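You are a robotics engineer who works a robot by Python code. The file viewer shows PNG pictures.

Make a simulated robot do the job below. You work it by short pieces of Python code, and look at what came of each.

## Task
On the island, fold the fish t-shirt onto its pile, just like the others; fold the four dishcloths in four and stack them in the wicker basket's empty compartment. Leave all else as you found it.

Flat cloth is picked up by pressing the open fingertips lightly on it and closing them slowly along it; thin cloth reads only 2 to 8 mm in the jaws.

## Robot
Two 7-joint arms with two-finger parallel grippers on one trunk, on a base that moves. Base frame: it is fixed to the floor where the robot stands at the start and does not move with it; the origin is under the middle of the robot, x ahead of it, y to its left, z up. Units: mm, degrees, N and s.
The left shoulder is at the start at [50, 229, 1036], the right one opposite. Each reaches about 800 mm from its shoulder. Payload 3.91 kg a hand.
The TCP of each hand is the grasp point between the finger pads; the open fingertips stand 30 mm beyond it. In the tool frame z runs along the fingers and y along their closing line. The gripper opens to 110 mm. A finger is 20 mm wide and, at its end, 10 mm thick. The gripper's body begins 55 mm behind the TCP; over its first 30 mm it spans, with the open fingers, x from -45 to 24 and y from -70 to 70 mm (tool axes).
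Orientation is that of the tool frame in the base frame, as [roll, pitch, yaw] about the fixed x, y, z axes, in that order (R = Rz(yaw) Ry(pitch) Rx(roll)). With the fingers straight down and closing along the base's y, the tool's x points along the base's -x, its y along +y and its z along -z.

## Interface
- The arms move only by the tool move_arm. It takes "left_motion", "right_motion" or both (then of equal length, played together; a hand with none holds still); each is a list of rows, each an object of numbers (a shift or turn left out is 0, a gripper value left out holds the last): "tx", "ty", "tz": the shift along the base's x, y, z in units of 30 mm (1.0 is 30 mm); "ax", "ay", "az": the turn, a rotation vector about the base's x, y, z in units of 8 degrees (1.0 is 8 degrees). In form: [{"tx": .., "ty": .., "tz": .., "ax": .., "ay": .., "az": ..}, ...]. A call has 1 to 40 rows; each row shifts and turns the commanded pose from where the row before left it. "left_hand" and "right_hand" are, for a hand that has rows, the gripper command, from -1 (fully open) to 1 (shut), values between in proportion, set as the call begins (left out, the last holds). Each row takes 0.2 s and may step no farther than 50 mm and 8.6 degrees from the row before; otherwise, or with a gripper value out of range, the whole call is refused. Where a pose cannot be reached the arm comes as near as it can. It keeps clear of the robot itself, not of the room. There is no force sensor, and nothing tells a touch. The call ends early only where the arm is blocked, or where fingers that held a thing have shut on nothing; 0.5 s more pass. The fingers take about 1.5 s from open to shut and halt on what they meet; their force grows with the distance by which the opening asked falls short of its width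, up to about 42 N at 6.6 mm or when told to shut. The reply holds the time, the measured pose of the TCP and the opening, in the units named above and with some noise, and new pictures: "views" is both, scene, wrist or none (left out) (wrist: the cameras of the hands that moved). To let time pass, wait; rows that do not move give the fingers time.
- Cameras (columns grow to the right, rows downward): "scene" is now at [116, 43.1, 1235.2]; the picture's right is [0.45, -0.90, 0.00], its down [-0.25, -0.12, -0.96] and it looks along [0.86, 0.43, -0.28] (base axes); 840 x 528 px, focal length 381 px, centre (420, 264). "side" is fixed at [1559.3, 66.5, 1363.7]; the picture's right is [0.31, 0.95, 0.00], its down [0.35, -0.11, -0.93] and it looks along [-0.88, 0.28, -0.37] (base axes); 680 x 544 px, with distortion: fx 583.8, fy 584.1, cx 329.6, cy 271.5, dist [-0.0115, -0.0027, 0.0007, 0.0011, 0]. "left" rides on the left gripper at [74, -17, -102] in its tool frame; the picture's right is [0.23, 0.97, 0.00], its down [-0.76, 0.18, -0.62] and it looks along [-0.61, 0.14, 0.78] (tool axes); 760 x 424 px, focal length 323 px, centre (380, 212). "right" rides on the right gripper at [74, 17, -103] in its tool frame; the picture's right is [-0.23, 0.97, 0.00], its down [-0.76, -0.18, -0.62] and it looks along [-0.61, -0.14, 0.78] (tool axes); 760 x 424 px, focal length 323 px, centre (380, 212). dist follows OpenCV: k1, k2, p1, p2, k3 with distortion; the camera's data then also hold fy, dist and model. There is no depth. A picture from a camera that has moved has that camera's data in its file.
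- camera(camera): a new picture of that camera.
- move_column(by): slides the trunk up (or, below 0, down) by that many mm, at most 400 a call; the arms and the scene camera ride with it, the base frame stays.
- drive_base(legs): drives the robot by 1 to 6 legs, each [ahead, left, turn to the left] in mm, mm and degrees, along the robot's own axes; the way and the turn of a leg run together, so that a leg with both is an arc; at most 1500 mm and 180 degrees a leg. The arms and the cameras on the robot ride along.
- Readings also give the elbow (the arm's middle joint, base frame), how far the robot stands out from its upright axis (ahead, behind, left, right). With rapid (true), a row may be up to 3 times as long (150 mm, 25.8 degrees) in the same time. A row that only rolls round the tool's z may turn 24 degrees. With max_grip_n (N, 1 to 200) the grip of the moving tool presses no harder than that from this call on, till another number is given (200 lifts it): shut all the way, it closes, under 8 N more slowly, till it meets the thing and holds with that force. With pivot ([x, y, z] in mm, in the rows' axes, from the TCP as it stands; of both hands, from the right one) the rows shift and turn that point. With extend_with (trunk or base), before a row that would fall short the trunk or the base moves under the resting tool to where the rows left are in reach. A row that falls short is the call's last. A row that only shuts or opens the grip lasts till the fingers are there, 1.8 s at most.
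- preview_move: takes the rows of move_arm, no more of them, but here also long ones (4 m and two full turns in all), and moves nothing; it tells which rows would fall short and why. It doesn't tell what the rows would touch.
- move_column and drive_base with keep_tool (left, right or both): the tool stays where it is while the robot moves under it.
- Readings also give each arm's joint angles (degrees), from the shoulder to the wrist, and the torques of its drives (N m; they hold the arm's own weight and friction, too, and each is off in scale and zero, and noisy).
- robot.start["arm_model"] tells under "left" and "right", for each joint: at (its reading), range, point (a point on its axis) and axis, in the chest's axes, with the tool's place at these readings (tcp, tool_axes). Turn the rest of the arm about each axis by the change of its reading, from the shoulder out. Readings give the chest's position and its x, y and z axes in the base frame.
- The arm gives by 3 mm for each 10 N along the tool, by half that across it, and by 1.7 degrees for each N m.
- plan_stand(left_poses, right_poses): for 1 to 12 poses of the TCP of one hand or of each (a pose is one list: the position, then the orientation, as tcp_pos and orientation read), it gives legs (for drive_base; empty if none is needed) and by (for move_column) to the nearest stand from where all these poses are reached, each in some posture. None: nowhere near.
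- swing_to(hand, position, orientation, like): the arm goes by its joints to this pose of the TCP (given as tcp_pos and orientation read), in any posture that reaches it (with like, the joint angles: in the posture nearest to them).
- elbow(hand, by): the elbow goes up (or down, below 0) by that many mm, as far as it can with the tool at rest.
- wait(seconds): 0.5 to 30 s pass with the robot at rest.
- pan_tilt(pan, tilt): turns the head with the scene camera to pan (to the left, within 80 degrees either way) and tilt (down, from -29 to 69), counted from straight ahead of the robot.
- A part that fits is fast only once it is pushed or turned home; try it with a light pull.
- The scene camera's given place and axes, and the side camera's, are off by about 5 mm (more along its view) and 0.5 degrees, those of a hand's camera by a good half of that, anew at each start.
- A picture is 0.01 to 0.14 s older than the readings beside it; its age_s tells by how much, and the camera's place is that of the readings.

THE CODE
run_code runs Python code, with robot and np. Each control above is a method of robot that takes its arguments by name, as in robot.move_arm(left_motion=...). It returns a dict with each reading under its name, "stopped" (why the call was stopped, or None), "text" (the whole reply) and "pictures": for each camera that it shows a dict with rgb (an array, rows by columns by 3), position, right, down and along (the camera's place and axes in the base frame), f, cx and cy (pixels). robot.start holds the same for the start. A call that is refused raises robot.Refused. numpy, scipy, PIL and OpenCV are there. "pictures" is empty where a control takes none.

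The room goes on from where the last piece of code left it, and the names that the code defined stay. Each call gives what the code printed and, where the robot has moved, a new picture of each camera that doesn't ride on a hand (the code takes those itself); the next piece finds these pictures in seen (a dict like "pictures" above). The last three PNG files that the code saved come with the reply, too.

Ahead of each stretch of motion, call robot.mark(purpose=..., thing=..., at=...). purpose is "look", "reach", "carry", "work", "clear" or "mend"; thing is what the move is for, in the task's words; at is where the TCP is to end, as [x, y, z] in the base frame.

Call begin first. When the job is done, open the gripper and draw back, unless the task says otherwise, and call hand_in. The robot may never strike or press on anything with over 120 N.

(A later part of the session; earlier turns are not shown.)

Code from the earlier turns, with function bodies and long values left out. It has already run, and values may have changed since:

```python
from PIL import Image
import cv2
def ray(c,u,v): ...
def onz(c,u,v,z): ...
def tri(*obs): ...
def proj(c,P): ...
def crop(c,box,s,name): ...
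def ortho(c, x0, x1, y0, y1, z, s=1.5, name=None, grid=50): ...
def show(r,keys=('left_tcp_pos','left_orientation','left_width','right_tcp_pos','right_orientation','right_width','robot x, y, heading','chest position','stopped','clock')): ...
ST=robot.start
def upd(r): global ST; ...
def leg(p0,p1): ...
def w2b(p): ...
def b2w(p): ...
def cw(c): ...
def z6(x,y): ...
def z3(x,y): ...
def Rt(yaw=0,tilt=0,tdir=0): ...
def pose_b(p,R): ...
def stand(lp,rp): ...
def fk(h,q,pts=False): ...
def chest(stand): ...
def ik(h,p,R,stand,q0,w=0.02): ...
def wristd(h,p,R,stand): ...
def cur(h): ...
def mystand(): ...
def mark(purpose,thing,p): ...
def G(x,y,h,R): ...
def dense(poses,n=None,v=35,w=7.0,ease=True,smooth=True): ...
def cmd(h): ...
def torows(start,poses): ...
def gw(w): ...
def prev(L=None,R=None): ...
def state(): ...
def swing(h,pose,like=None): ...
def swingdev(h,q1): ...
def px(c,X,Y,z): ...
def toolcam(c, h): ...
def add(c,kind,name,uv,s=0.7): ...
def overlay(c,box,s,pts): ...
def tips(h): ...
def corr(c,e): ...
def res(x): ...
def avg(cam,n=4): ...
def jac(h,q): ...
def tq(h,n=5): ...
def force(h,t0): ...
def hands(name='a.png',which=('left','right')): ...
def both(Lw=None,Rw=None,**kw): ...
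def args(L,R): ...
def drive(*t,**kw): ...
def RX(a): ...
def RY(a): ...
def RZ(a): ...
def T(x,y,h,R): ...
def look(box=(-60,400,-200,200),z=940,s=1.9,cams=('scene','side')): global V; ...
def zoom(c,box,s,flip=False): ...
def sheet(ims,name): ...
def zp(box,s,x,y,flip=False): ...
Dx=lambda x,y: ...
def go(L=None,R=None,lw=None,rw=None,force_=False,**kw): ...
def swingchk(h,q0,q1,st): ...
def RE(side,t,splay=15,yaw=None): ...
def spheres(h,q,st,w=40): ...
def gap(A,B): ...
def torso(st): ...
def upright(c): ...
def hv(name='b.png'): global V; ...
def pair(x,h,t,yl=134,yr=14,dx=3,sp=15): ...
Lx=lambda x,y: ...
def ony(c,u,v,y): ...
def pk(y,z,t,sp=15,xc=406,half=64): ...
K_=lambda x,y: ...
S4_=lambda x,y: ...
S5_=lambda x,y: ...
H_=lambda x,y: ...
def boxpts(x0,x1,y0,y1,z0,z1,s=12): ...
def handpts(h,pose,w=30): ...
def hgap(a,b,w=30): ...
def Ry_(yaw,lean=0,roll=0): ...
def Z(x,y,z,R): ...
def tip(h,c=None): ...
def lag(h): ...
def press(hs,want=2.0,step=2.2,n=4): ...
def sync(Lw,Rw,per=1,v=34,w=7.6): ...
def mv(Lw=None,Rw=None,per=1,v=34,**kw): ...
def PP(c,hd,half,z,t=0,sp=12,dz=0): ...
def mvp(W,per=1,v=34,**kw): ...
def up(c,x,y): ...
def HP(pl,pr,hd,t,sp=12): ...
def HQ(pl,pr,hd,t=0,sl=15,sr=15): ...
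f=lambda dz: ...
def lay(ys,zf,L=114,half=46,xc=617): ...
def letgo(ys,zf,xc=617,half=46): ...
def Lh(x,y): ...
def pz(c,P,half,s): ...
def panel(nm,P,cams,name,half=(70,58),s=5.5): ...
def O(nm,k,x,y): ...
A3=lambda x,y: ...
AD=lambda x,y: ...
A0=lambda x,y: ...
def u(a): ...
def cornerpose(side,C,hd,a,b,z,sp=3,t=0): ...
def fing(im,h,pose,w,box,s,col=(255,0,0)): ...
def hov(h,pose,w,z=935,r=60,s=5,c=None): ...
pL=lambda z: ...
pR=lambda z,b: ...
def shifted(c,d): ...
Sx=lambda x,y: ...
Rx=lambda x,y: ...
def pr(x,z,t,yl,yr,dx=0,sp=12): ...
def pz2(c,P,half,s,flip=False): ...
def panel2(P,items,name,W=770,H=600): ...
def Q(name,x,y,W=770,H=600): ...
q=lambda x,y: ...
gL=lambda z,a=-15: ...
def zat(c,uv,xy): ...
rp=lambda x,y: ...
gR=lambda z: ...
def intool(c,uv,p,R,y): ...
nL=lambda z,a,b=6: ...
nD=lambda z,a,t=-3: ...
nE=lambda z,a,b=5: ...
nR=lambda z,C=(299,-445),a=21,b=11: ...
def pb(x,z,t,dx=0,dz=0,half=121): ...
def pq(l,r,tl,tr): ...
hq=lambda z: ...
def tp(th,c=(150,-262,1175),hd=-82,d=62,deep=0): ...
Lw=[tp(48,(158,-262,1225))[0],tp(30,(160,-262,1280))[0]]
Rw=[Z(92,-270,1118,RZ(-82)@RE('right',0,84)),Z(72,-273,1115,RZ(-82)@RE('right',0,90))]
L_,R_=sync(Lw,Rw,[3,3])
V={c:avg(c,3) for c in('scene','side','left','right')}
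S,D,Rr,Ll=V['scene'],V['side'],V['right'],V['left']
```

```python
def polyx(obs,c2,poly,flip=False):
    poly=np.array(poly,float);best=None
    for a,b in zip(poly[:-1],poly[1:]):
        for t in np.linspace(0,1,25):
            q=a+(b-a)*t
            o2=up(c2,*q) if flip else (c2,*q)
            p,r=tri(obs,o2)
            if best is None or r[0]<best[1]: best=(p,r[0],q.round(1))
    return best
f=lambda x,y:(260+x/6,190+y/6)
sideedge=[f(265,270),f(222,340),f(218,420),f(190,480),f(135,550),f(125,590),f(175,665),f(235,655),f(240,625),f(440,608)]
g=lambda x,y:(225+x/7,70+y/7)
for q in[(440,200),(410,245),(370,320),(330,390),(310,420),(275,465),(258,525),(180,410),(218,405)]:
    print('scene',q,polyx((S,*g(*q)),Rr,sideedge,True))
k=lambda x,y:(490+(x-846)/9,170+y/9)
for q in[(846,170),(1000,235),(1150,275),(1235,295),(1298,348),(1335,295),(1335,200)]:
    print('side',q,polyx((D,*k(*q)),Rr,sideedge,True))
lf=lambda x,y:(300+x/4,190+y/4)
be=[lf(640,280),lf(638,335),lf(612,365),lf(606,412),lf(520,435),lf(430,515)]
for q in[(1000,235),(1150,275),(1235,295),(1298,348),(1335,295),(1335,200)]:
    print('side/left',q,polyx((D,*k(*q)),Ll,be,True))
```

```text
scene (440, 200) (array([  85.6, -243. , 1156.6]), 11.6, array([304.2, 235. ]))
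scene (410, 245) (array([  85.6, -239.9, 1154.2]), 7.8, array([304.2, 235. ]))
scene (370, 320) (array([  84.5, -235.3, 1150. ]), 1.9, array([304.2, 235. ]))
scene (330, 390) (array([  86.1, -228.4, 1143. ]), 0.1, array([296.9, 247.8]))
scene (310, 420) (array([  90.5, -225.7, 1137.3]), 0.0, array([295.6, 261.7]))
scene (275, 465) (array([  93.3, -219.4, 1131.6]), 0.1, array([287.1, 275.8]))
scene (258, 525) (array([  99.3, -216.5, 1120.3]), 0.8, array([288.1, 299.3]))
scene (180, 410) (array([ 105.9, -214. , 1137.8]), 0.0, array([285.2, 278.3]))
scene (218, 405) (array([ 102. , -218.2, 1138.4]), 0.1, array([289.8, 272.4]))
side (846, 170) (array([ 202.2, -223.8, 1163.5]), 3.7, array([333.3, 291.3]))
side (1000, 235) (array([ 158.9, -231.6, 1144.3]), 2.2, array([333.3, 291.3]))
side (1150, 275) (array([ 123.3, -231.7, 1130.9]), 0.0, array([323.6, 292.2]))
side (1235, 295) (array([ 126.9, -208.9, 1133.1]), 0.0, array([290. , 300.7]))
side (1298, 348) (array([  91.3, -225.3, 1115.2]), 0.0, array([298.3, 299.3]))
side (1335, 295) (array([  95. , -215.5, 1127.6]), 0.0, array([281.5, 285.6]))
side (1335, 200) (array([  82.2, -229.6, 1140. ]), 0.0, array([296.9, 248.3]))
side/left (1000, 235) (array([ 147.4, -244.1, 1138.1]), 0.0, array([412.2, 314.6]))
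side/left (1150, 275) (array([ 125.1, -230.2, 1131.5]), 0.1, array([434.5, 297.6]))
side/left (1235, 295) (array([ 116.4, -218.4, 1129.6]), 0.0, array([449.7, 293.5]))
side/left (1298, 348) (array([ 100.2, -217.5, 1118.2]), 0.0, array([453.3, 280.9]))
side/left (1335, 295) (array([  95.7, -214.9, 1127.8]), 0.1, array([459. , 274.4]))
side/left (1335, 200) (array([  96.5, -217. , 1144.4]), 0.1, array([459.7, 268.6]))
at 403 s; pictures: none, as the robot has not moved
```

```python
Rg=RZ(-92)@RE('right',0,105);print(Rg.round(2))
tg=np.array([114,-221,1139.]);G=Z(*tg,Rg);G0=Z(*(tg-42*Rg[:,2]),Rg)
print(tip('right',G0),ik('right',*G,mystand(),ST['right_joint angles']),hgap(cur('left'),G,44))
mark('mend','brown dishcloth',G0[0])
mv(None,[G0],[4],rw=44)
hv('b.png');state()
S,D,Rr,Ll=V['scene'],V['side'],V['right'],V['left']
sheet([zoom(S,(205,60,345,185),5),zoom(Rr,(260,190,490,360),4,True)],'a.png')
```

```text
[[ 0.26  0.03  0.97]
 [-0.01  1.   -0.03]
 [-0.97  0.    0.26]]
[  73.45582876 -219.58416634 1128.12960011] (array([ 46.,  12., -78., 109., -49., -40.,  87.]), 0.0, array([-336., -388., 1025.])) 135
t 404.5 stand [-316.6   -2.8  -48.1 1235.9]
 left: tcp [ 153.6 -263.4 1309.7] tip [ 158.8 -262.8 1280.1] z [ 0.17  0.02 -0.99] y [ 0.14 -0.99  0.  ] w 3.1 q [ 127.   25. -101.   72.  110. -108.  -80.] tq [12.72, -0.67, 4.86, -1.86, -0.17, 0.0, 0.04]
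 right: tcp [  43.9 -218.3 1120.2] tip [  72.9 -219.5 1127.9] z [ 0.97 -0.04  0.26] y [0.04 1.   0.  ] w 44.1 q [ 38.  17. -76. 117. -51. -40.  82.] tq [8.95, -1.77, 4.3, 4.56, -0.67, 0.17, 0.04]
 left: tcp [ 153.6 -263.4 1309.7] tip [ 158.8 -262.8 1280.1] z [ 0.17  0.02 -0.99] y [ 0.14 -0.99  0.  ] w 3.1 q [ 127.   25. -101.   72.  110. -108.  -80.] tq [12.72, -0.67, 4.86, -1.86, -0.17, 0.0, 0.04]
 right: tcp [  43.9 -218.3 1120.2] tip [  72.9 -219.5 1127.9] z [ 0.97 -0.04  0.26] y [0.04 1.   0.  ] w 44.1 q [ 38.  17. -76. 117. -51. -40.  82.] tq [8.95, -1.77, 4.3, 4.56, -0.67, 0.17, 0.04]
at 404 s; pictures: scene, side, b.png, a.png
```

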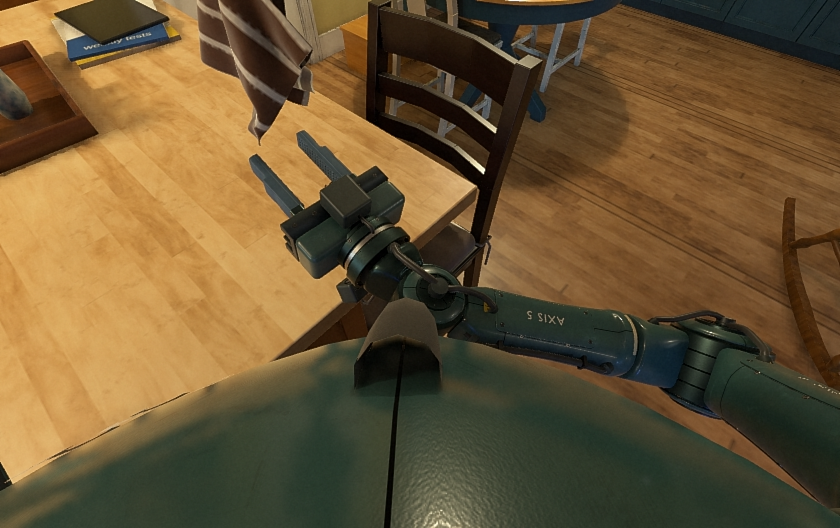

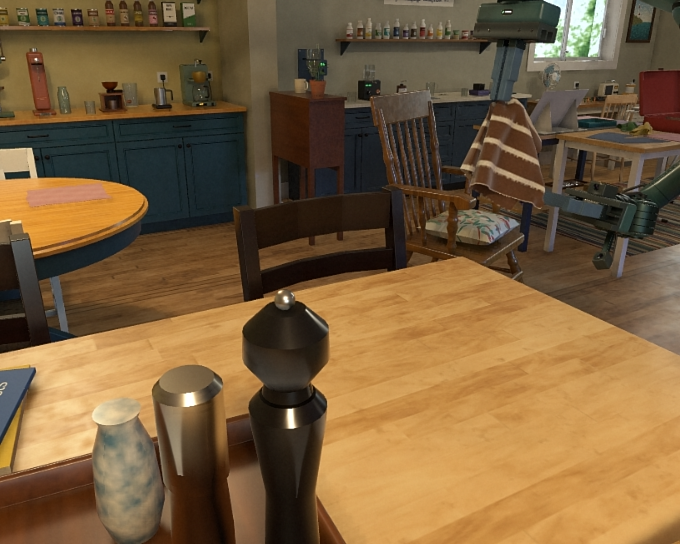

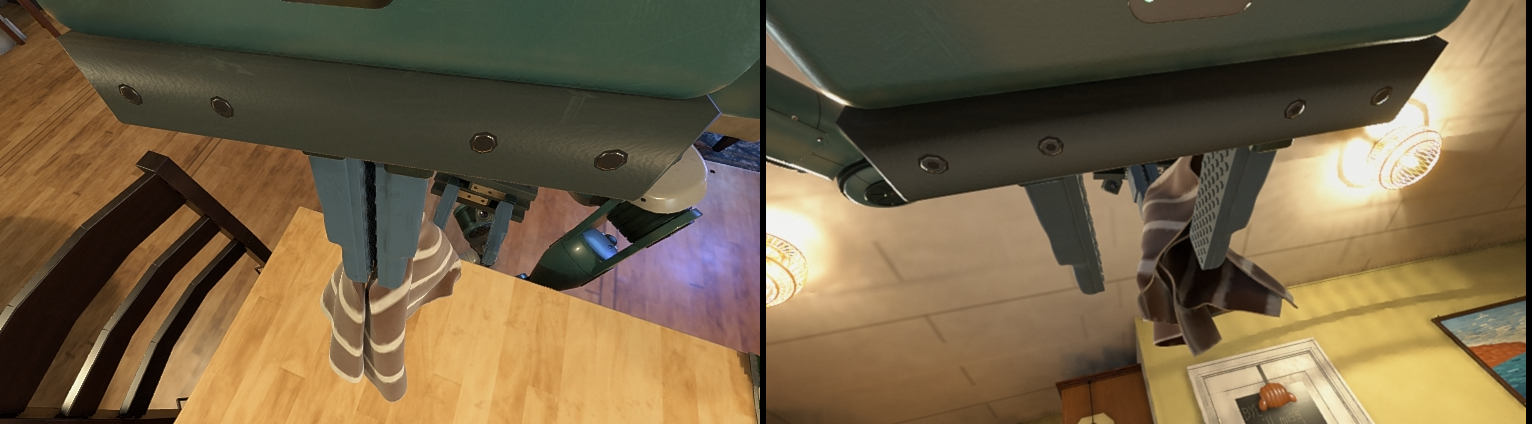

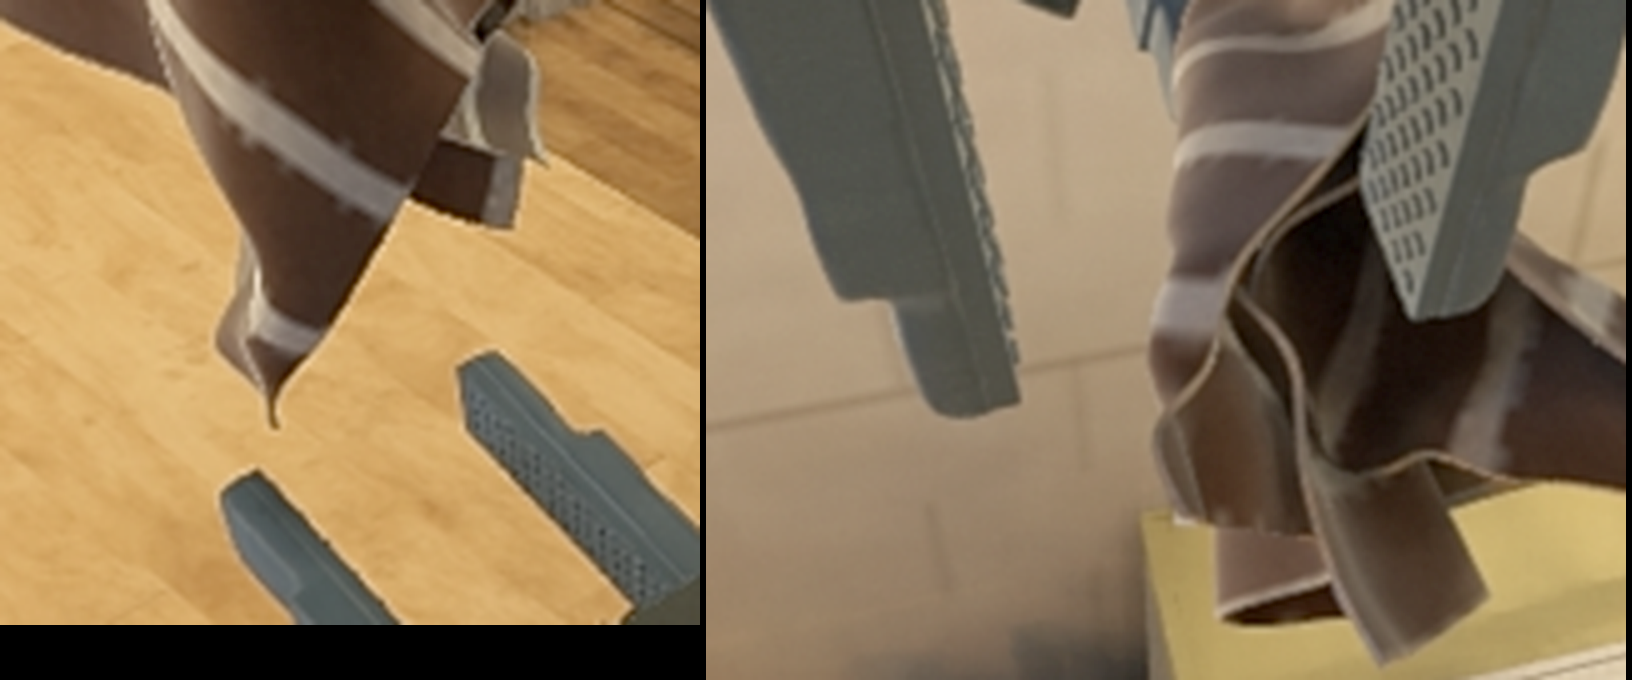

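```python
def dots(c,P,box,s,flip=False,col=(0,255,0),im=None):
    im=np.ascontiguousarray(zoom(c,box,s,flip)) if im is None else im
    uv,_=proj(c,np.array(P,float))
    if flip: uv=np.array([759,423])-uv
    for i,q in enumerate(uv):
        x,y=((q-np.array(box[:2])+.5)*s).astype(int);cv2.circle(im,(int(x),int(y)),3,col,-1);cv2.putText(im,str(i),(int(x)+4,int(y)),0,.45,col,1)
    return im
P=[(100,-217,1119),(93,-219,1131),(90,-226,1138),(86,-229,1143),(85,-236,1150),(116,-218,1130),(125,-230,1131),(145,-242,1118),(122.6,-295,1118),(128,-312,1125)]
box=(340,190,500,370)
im=dots(Rr,P,box,6,True)
tg=np.array([112,-218,1137.]);G=Z(*tg,Rg)
F=[tg+Rg@np.array([x,y,z]) for y in(-17,17) for x in(-10,10) for z in(0,-20)]
im=dots(Rr,F,box,6,True,(255,0,0),im)
Image.fromarray(im).save('a.png')
f=lambda x,y:(260+(x-706)/4,190+y/4)
for q in[(1305,470),(1295,360),(1240,290),(1260,240),(1360,185)]:
    o,d=ray(*up(Rr,*f(*q)));print(q,[(o+d*(x-o[0])/d[0]).round().tolist() for x in(100,115,130)])
```

```text
(1305, 470) [[100.0, -231.0, 1118.0], [115.0, -235.0, 1128.0], [130.0, -239.0, 1139.0]]
(1295, 360) [[100.0, -235.0, 1135.0], [115.0, -239.0, 1148.0], [130.0, -244.0, 1160.0]]
(1240, 290) [[100.0, -231.0, 1150.0], [115.0, -235.0, 1164.0], [130.0, -239.0, 1178.0]]
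(1260, 240) [[100.0, -237.0, 1159.0], [115.0, -241.0, 1174.0], [130.0, -246.0, 1190.0]]
(1360, 185) [[100.0, -256.0, 1167.0], [115.0, -262.0, 1184.0], [130.0, -269.0, 1200.0]]
at 404 s; pictures: a.png
```

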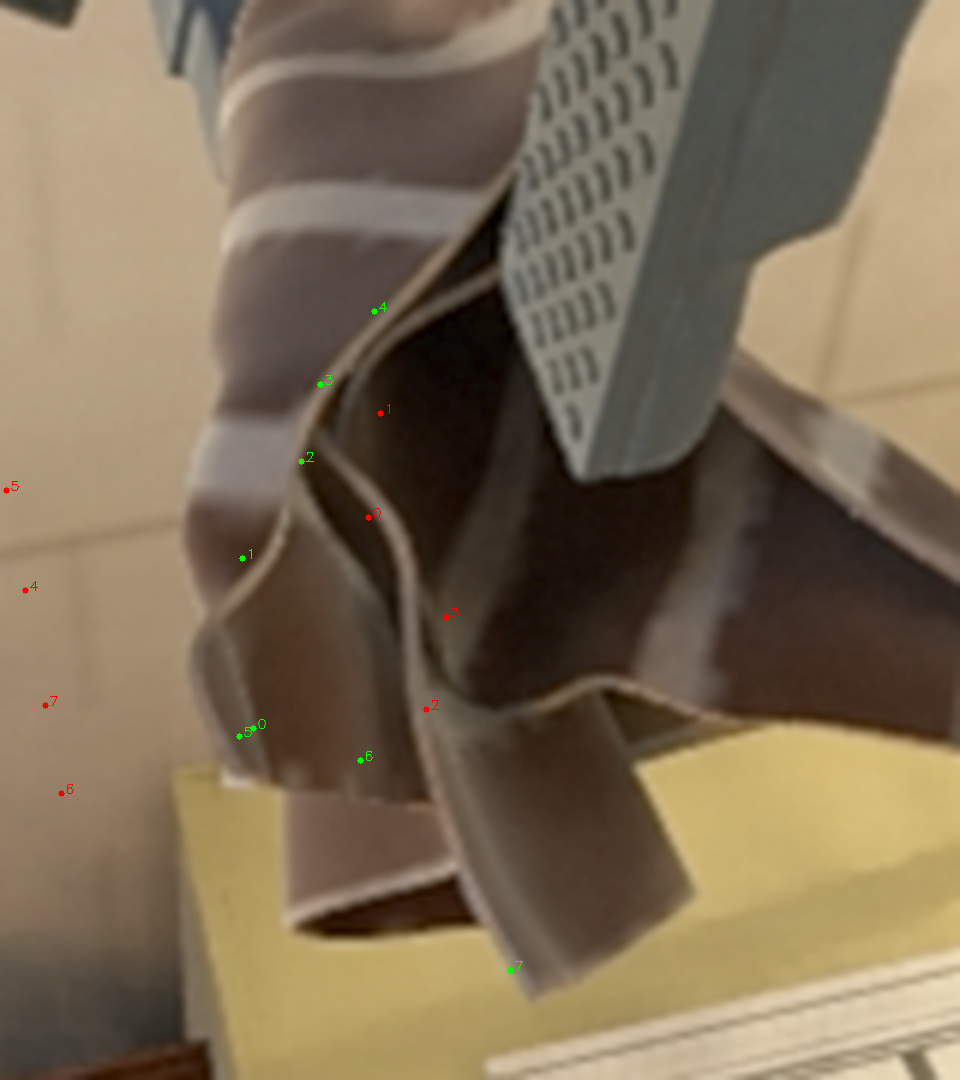

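```python
tg=np.array([113,-219,1137.]);G=Z(*tg,Rg)
mark('mend','brown dishcloth',G[0])
mv(None,[G],[4],rw=36)
hv('b.png')
S,D,Rr,Ll=V['scene'],V['side'],V['right'],V['left']
sheet([zoom(S,(205,60,345,185),5),zoom(Rr,(280,150,490,340),4,True)],'a.png')
sheet([zoom(D,(480,150,600,240),7),zoom(Ll,(380,190,520,350),4,True)],'c.png')
```

```text
t 405.7 stand [-316.6   -2.8  -48.1 1235.9]
 left: tcp [ 153.6 -263.4 1309.7] tip [ 158.8 -262.8 1280.1] z [ 0.17  0.02 -0.99] y [ 0.14 -0.99  0.  ] w 3.1 q [ 127.   25. -101.   72.  110. -108.  -80.] tq [12.55, -0.69, 4.98, -2.19, -0.14, -0.03, 0.07]
 right: tcp [  84.4 -217.5 1129.1] tip [ 113.4 -218.6 1136.8] z [ 0.97 -0.04  0.26] y [0.04 1.   0.  ] w 35.7 q [ 41.  11. -74. 109. -48. -37.  82.] tq [9.77, -3.19, 4.66, 4.57, -0.57, 0.15, -0.07]
at 406 s; pictures: scene, side, b.png, a.png, c.png
```

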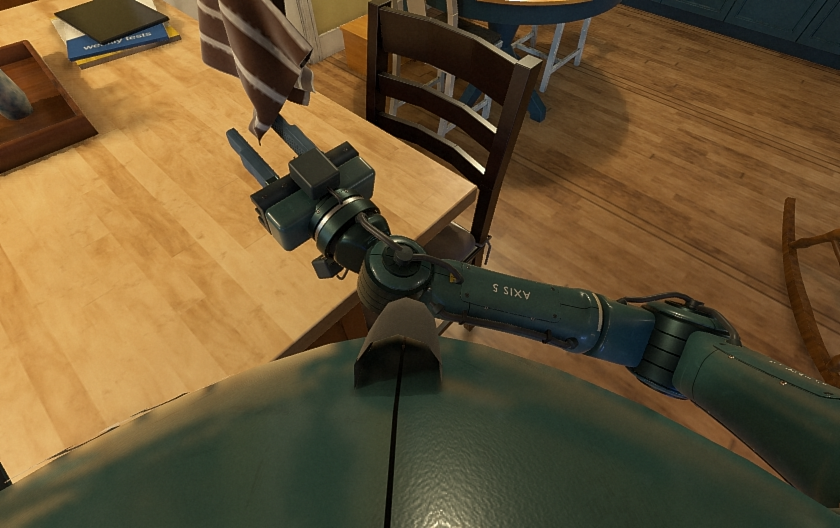

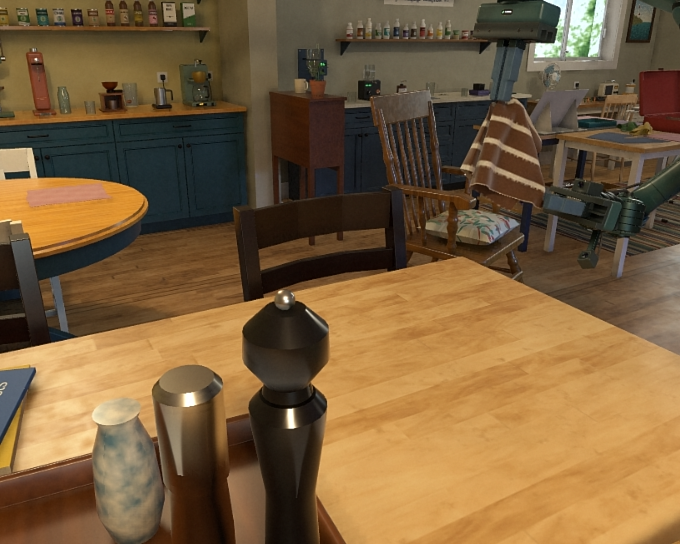

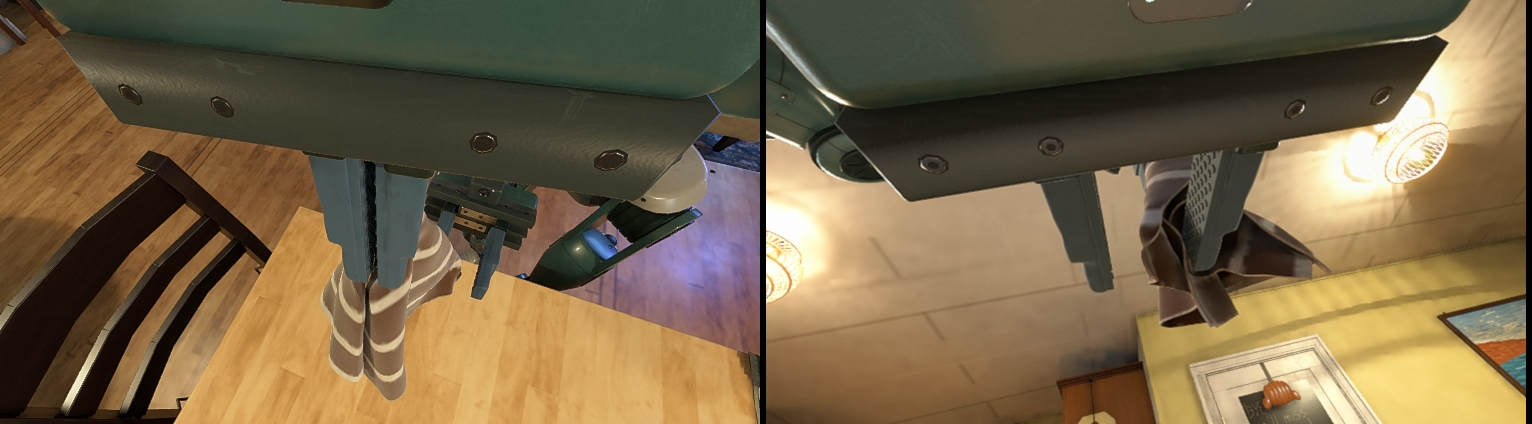

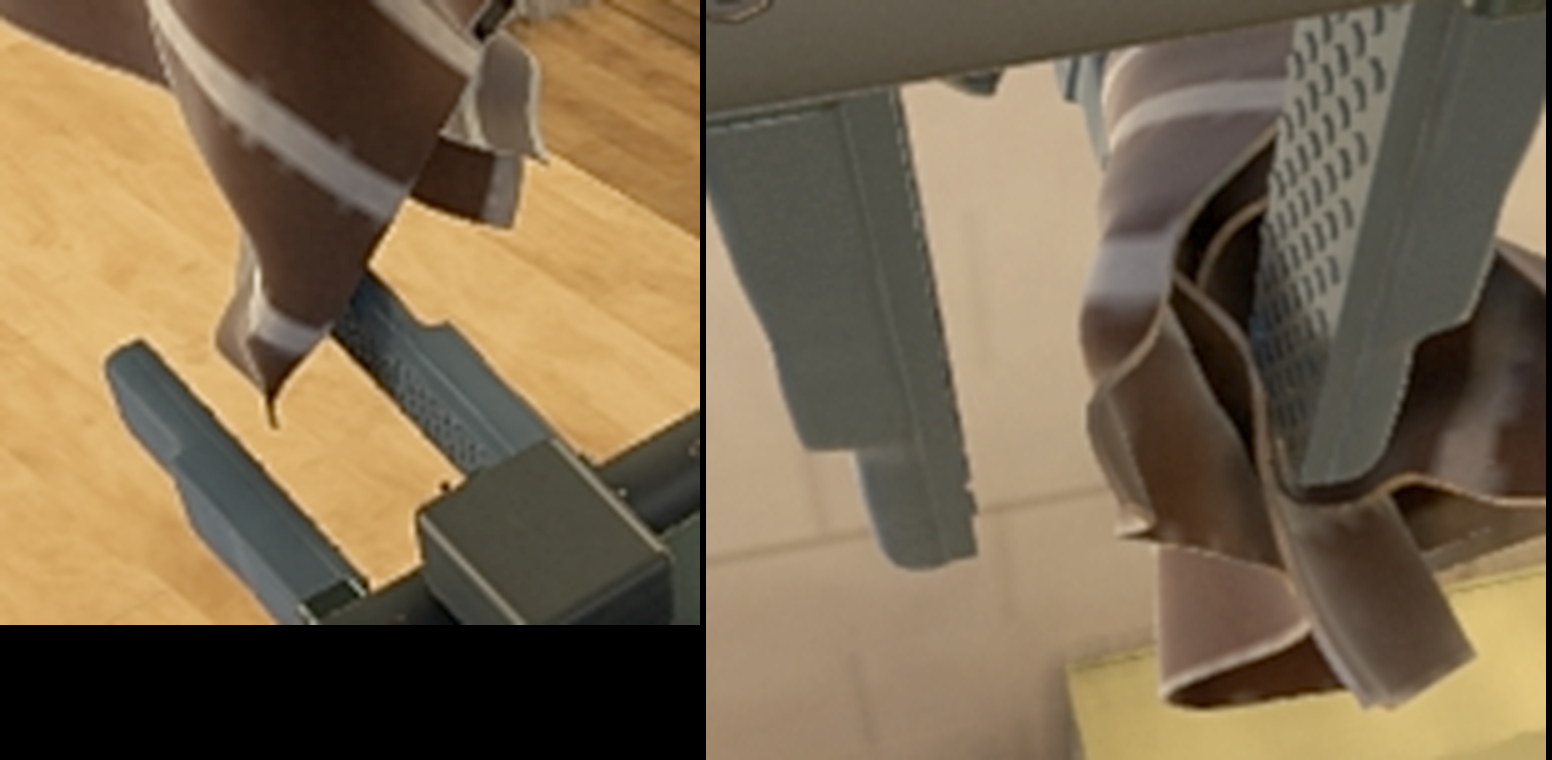

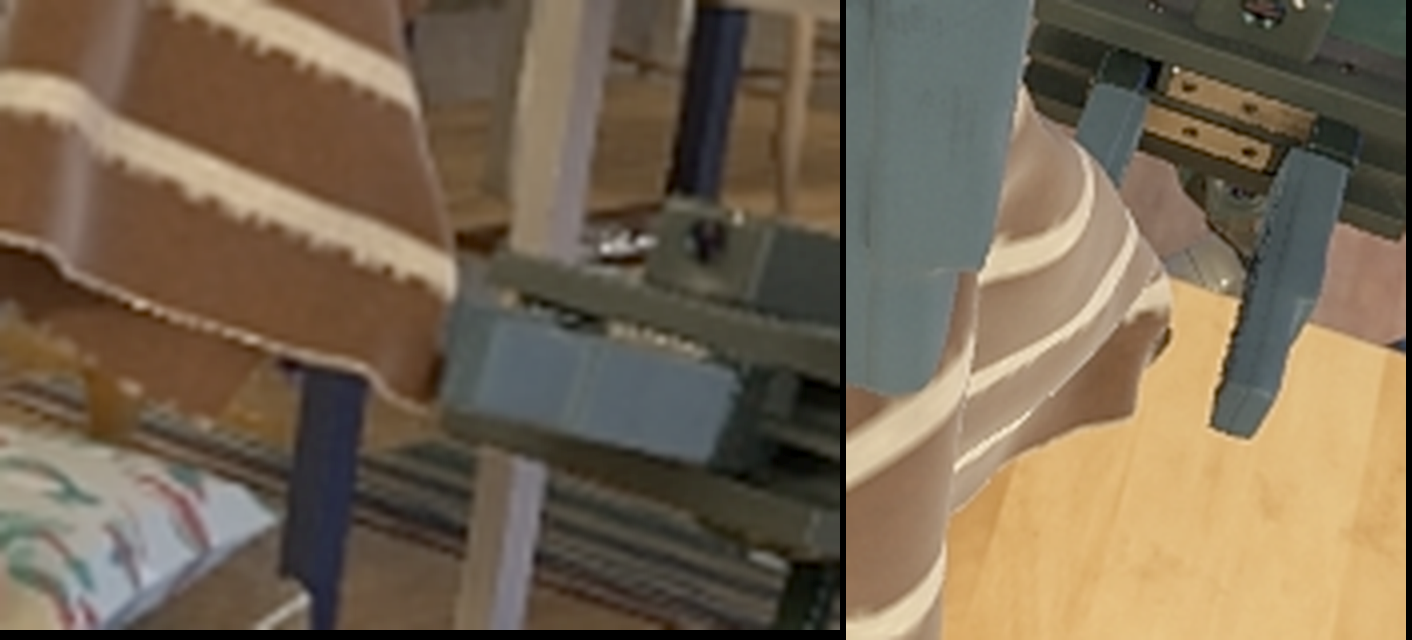

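```python
print(tri((S,233,128),up(Ll,474,288)),tri((S,233,128),(D,544,194)),tri(up(Ll,474,288),(D,544,194)))
p,R=cur('right');print(tip('right')+R@np.array([-10,18,0]))
F=[tip('right')+R@np.array([x,y,z]) for y in(-18,18) for x in(-10,10) for z in(0,-20)]
a=dots(S,F,(205,90,305,175),8,False,(255,0,0));a=dots(S,P[:7],(205,90,305,175),8,False,im=a)
b=dots(Rr,F,(300,170,460,330),5,True,(255,0,0));b=dots(Rr,P[:8],(300,170,460,330),5,True,im=b)
sheet([a,b],'a.png')
a=dots(D,F,(500,170,590,230),9,False,(255,0,0));a=dots(D,P[:8],(500,170,590,230),9,False,im=a)
b=dots(Ll,F,(410,220,510,330),7,True,(255,0,0));b=dots(Ll,P[:8],(410,220,510,330),7,True,im=b)
sheet([a,b],'c.png')
```

```text
(array([ 109.5, -200.1, 1144.4]), [1.3, 1.3]) (array([ 112.7, -201. , 1144.9]), [2.4, 2.4]) (array([ 111.1, -202.6, 1146.8]), [1.4, 1.4])
[ 111.48319463 -200.57281333 1146.5098686 ]
at 406 s; pictures: a.png, c.png
```

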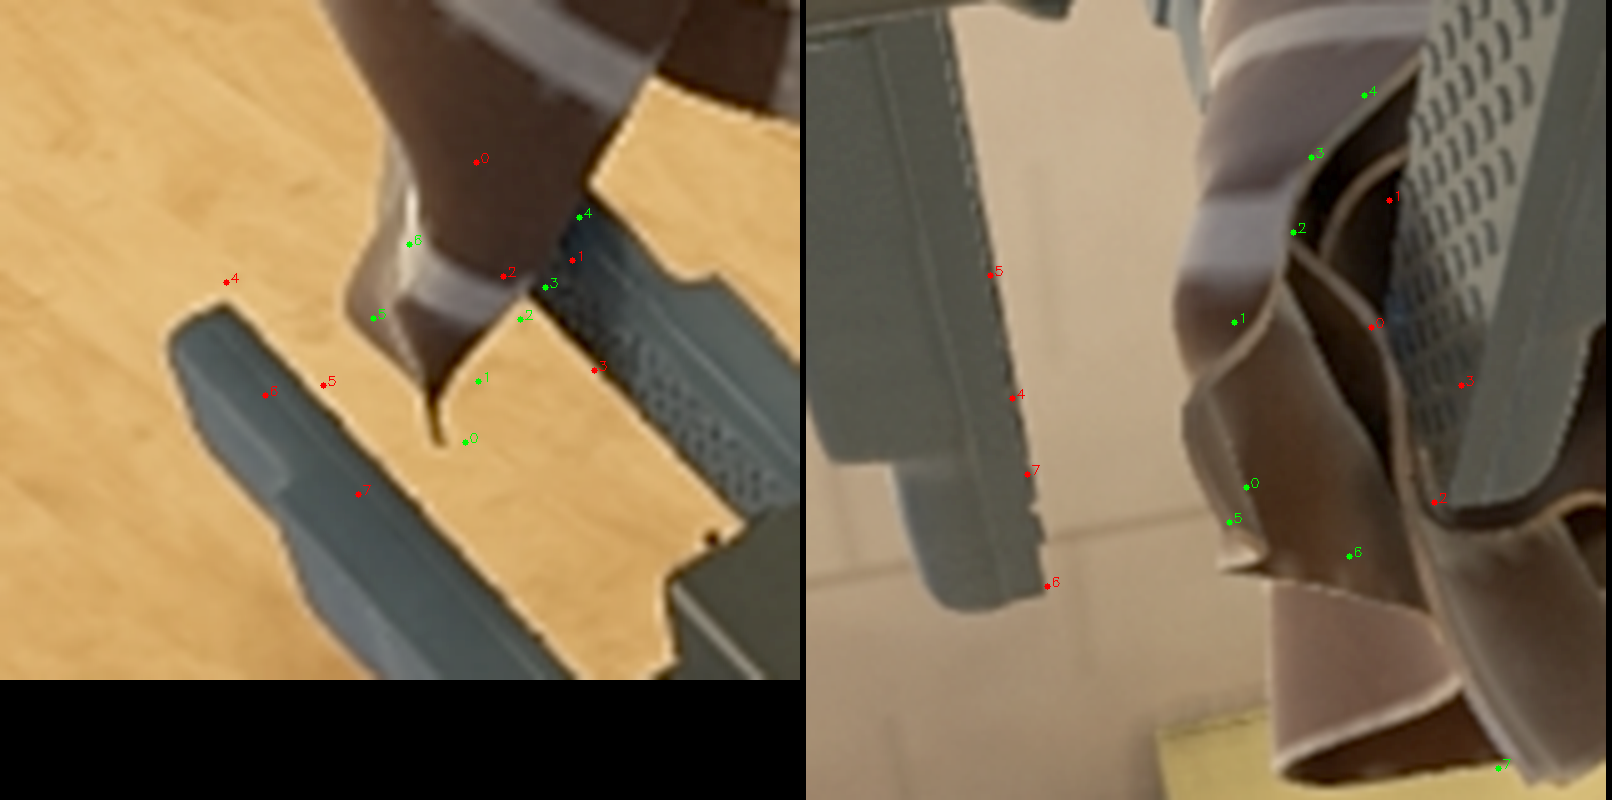

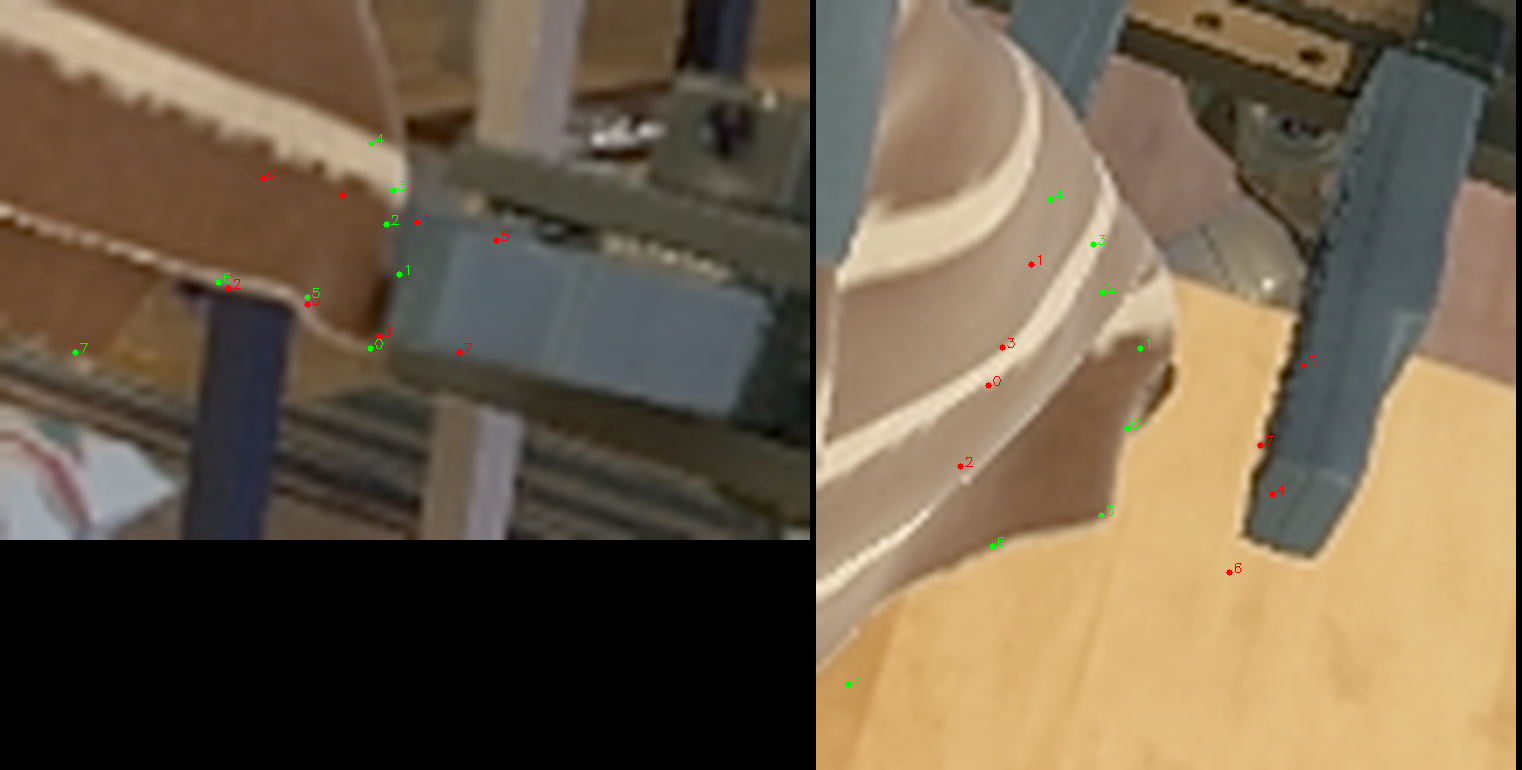

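```python
mark('mend','brown dishcloth',G[0])
go(None,[G],rw=0)
hv('b.png')
S,D,Rr,Ll=V['scene'],V['side'],V['right'],V['left']
sheet([zoom(S,(205,60,345,185),5),zoom(Rr,(280,150,490,340),4,True)],'a.png')
```

```text
t 407.5 stand [-316.5   -2.8  -48.1 1235.9]
 left: tcp [ 153.8 -263.3 1309.7] tip [ 158.9 -262.7 1280.1] z [ 0.17  0.02 -0.99] y [ 0.14 -0.99  0.  ] w 3.1 q [ 127.   25. -101.   72.  110. -108.  -80.] tq [12.63, -0.89, 5.07, -2.12, -0.17, -0.04, 0.03]
 right: tcp [  84.1 -217.7 1128.8] tip [ 113.  -218.7 1136.5] z [ 0.97 -0.03  0.26] y [0.04 1.   0.  ] w 1.9 q [ 41.  11. -74. 109. -48. -37.  82.] tq [9.73, -3.22, 4.63, 4.41, -0.68, 0.09, -0.04]
at 408 s; pictures: scene, side, b.png, a.png
```

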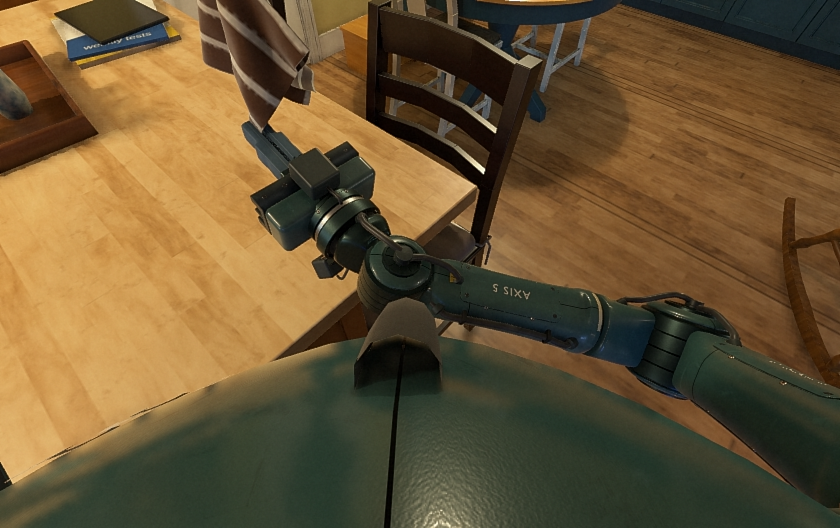

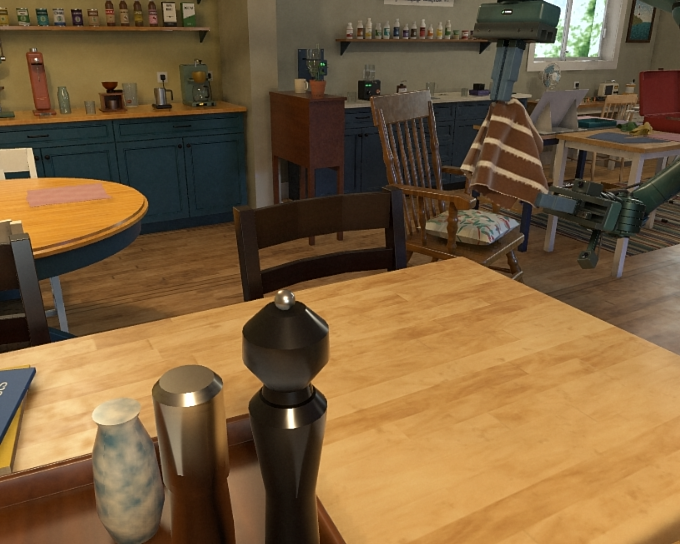

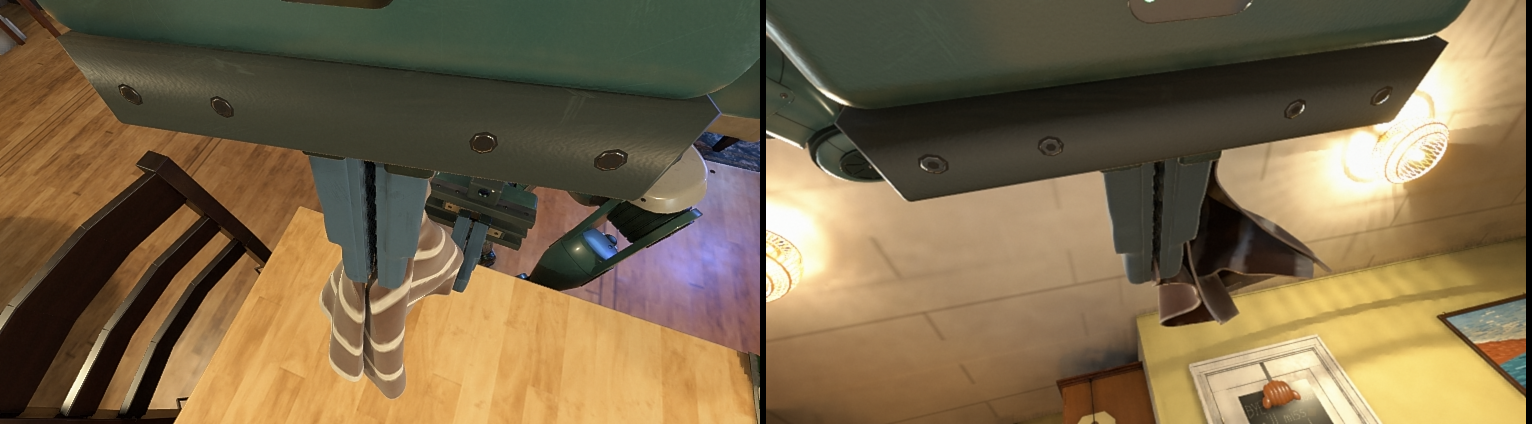

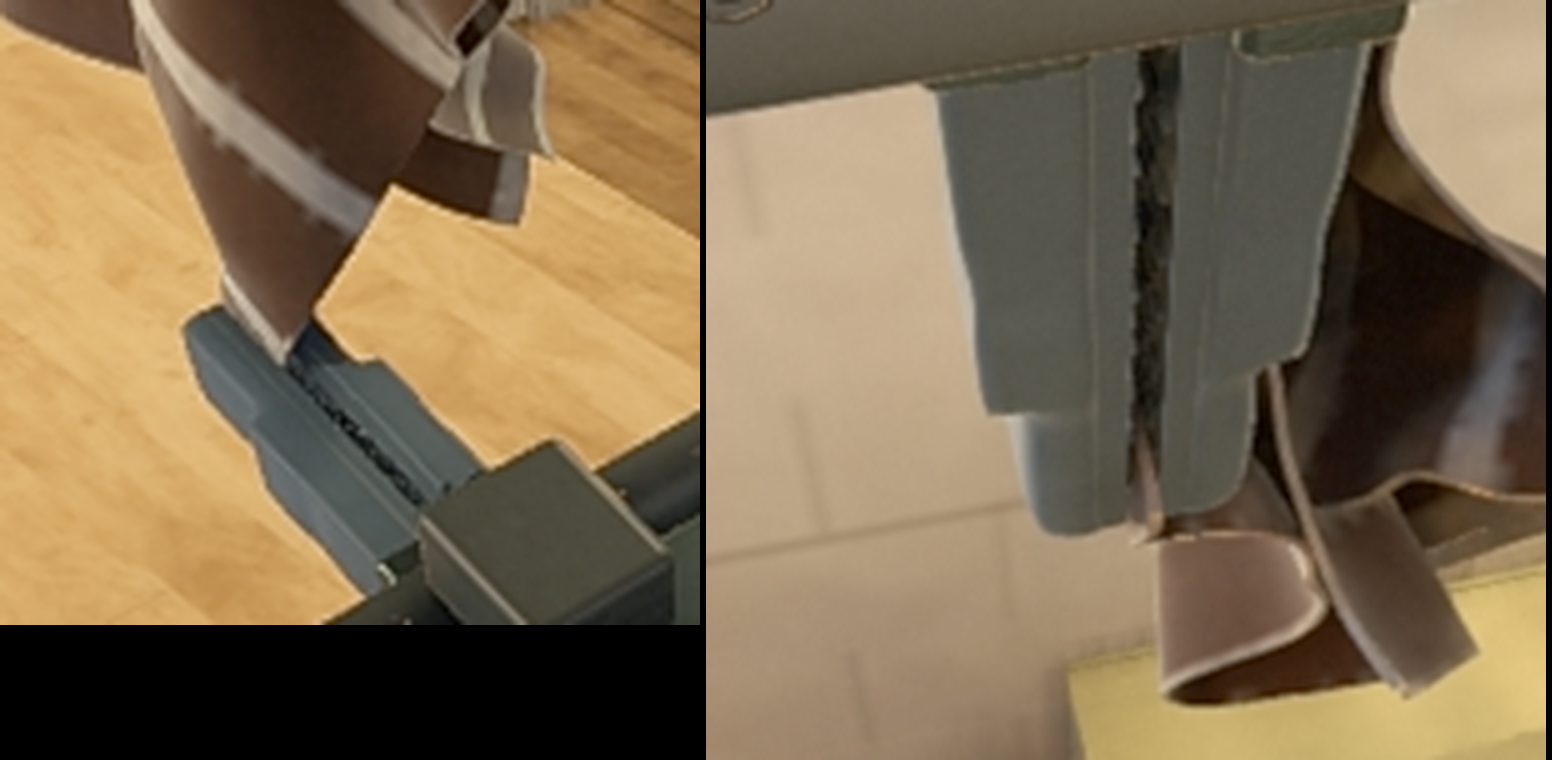

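```python
H=-48.1;B=np.array([-316.5,-2.8])
def rel(a,l,z): return (*(B+a*u(H)+l*u(H+90)),z)
def torel(p): d=np.array(p[:2])-B;return np.array([d@u(H),d@u(H+90),p[2]]).round(1)
print(torel(tip('left')),torel(tip('right')))
RA1=Z(*rel(440,120,1185),RZ(-80)@RE('right',5,75));LA1=Z(*rel(500,215,1268),RZ(-75)@RE('left',3,10))
RA2=Z(*rel(435,70,1255),RZ(-66)@RE('right',12,42));LA2=Z(*rel(470,205,1225),RZ(-62)@RE('left',5,30))
RB1=Z(*rel(432,15,1305),RZ(-54)@RE('right',20,15));LB1=Z(*rel(455,225,1190),RZ(-54)@RE('left',5,50))
RB2=Z(*rel(430,-30,1330),RZ(H)@RE('right',24,0));LB2=Z(*rel(440,150,1120),RZ(H)@RE('left',0,72))
ql,qr=ST['left_joint angles'],ST['right_joint angles']
for a,b in((LA1,RA1),(LA2,RA2),(LB1,RB1),(LB2,RB2)):
    sl=ik('left',*a,mystand(),ql);sr=ik('right',*b,mystand(),qr);ql,qr=sl[0],sr[0]
    print(sl,sr,hgap(a,b,30),np.linalg.norm(tip('left',a)-tip('right',b)).round())
prev(*sync([LA1,LA2,LB1,LB2],[RA1,RA2,RB1,RB2],[3,3,3,3]))
```

```text
[ 510.9  180.3 1280.1] [ 447.6  175.5 1136.5]
(array([ 122.,   37.,  -96.,   71.,  120., -106.,  -78.]), 0.0, array([ 162.,   64., 1372.])) (array([ 87.,  28., -86., 124.,  26., -43.,  62.]), 0.0, array([-361., -489., 1223.])) 123 140.0
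(array([116.,  53., -94.,  86., 131., -91., -66.]), 0.0, array([ 185.,  132., 1323.])) (array([101.,  23., -68., 107.,  87., -74.,  12.]), 0.0, array([-342., -476., 1297.])) 125 143.0
(array([106.,  67., -94.,  92., 142., -79., -72.]), 0.0, array([ 184.,  196., 1274.])) (array([115.,  17., -69.,  93.,  98., -99.,  -6.]), 0.0, array([-327., -442., 1371.])) 220 241.0
(array([ 87.,  68., -94., 102., 160., -55., -86.]), 0.0, array([ 185.,  202., 1226.])) (array([ 122.,   16.,  -72.,   90.,   98., -110.,  -14.]), 0.0, array([-335., -429., 1400.])) 252 277.0
PREVIEW every row is in reach
at 408 s; pictures: scene, side
```

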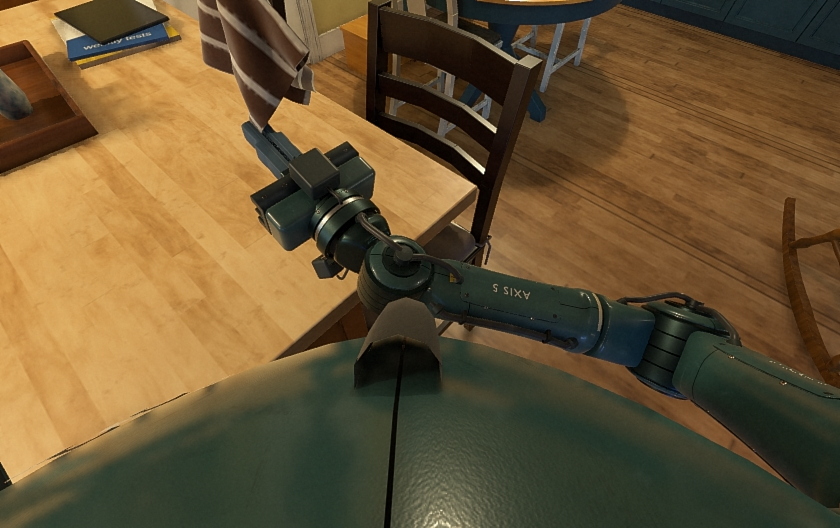

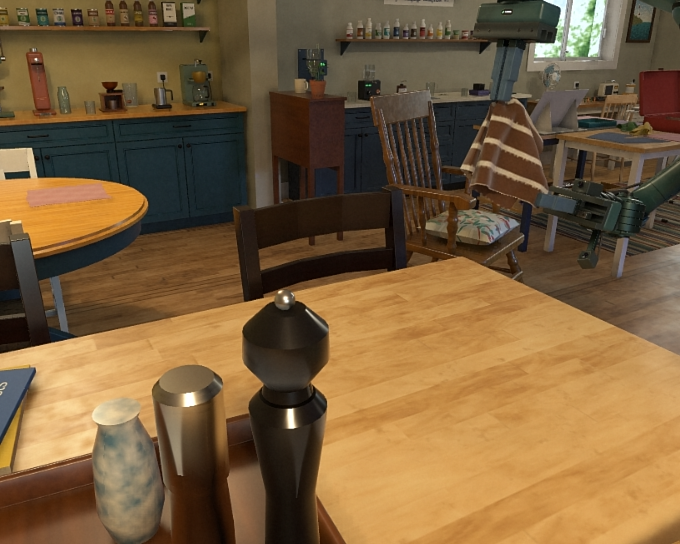

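```python
mark('mend','brown dishcloth',RB2[0])
mv([LA1,LA2],[RA1,RA2],[4,4],quiet=True)
LB0=Z(*rel(468,210,1222),RZ(-61)@RE('left',5,33));RB0=Z(*rel(435,63,1263),RZ(-64)@RE('right',13,38))
mv([LB0,LB1,LB2],[RB0,RB1,RB2],[2,4,4],lw=40)
hv('b.png')
S,D,Rr,Ll=V['scene'],V['side'],V['right'],V['left']
```

```text
t 412.5 stand [-316.2   -2.9  -48.1 1235.3]
 left: tcp [ 109.2 -211.8 1128.7] tip [  87.9 -230.9 1119.4] z [-0.71 -0.63 -0.31] y [ 0.67 -0.74 -0.  ] w 40.1 q [ 82.  68. -89. 102. 158. -56. -84.] tq [10.1, 0.89, 6.47, 1.02, 0.69, 0.13, 0.06]
 right: tcp [ -59.8 -333.1 1357.2] tip [ -51.6 -342.2 1329.8] z [ 0.27 -0.3  -0.91] y [-0.61  0.68 -0.41] w 1.9 q [134.  19. -88.  90. 109. -98. -16.] tq [10.74, 0.96, 4.34, -4.07, -0.52, 0.06, -0.02]
at 413 s; pictures: scene, side, b.png
```

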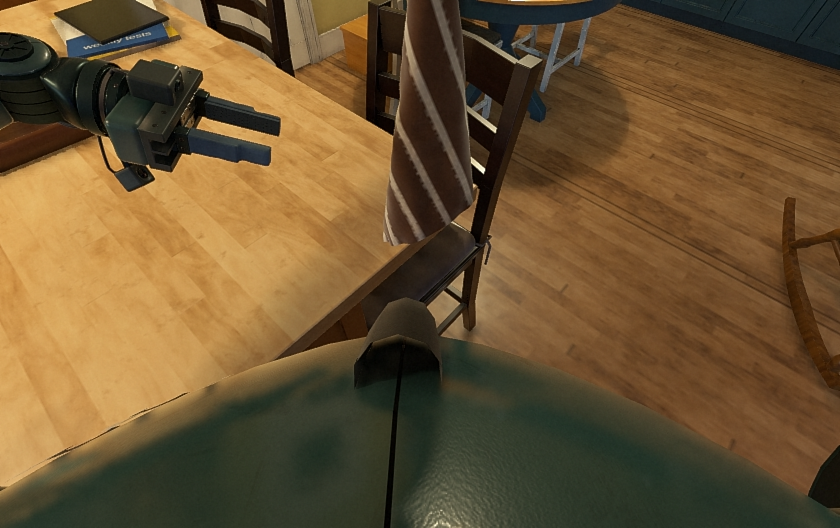

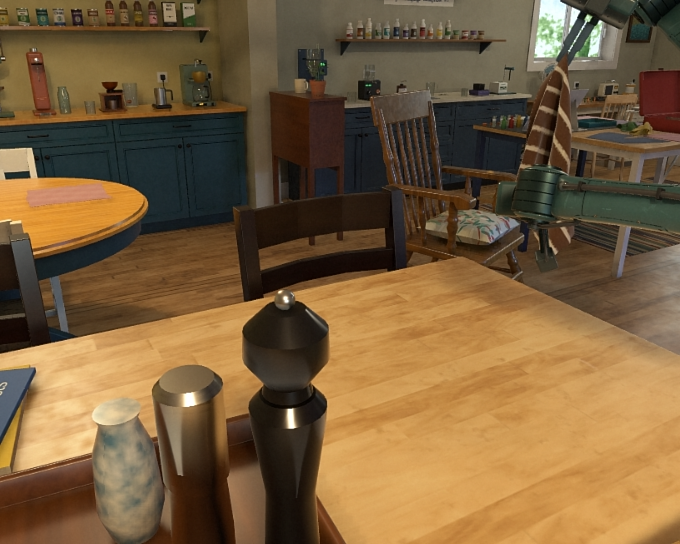

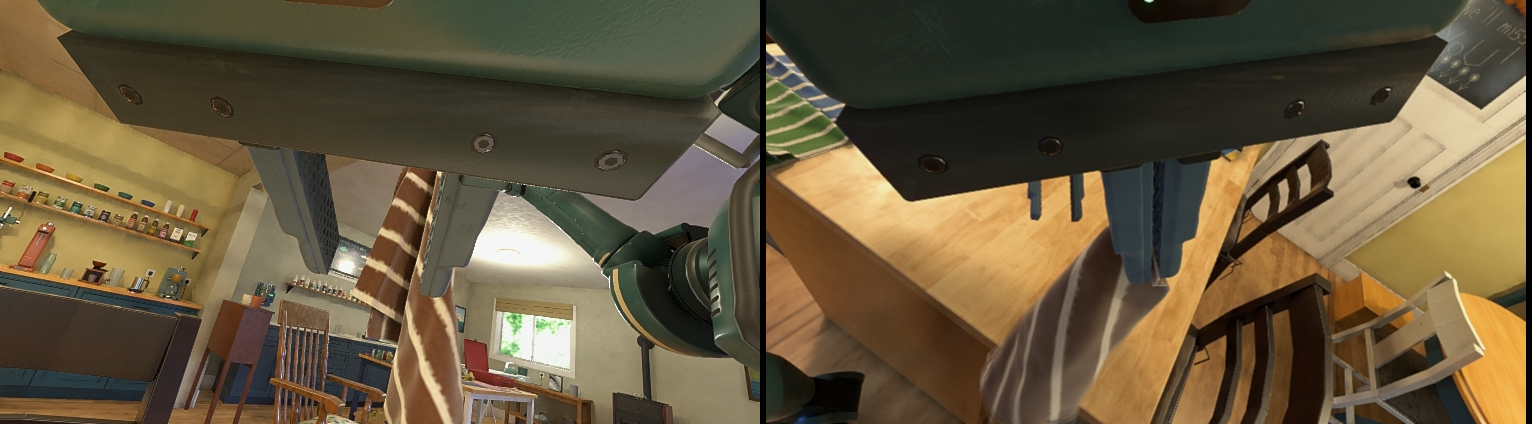

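```python
sheet([zoom(Ll,(320,160,500,424),3.6,True),zoom(S,(360,0,500,264),3.6),zoom(D,(500,50,600,280),4)],'a.png')
sheet([zoom(Rr,(190,200,430,424),4,True)],'c.png')
```

```text
at 413 s; pictures: a.png, c.png
```

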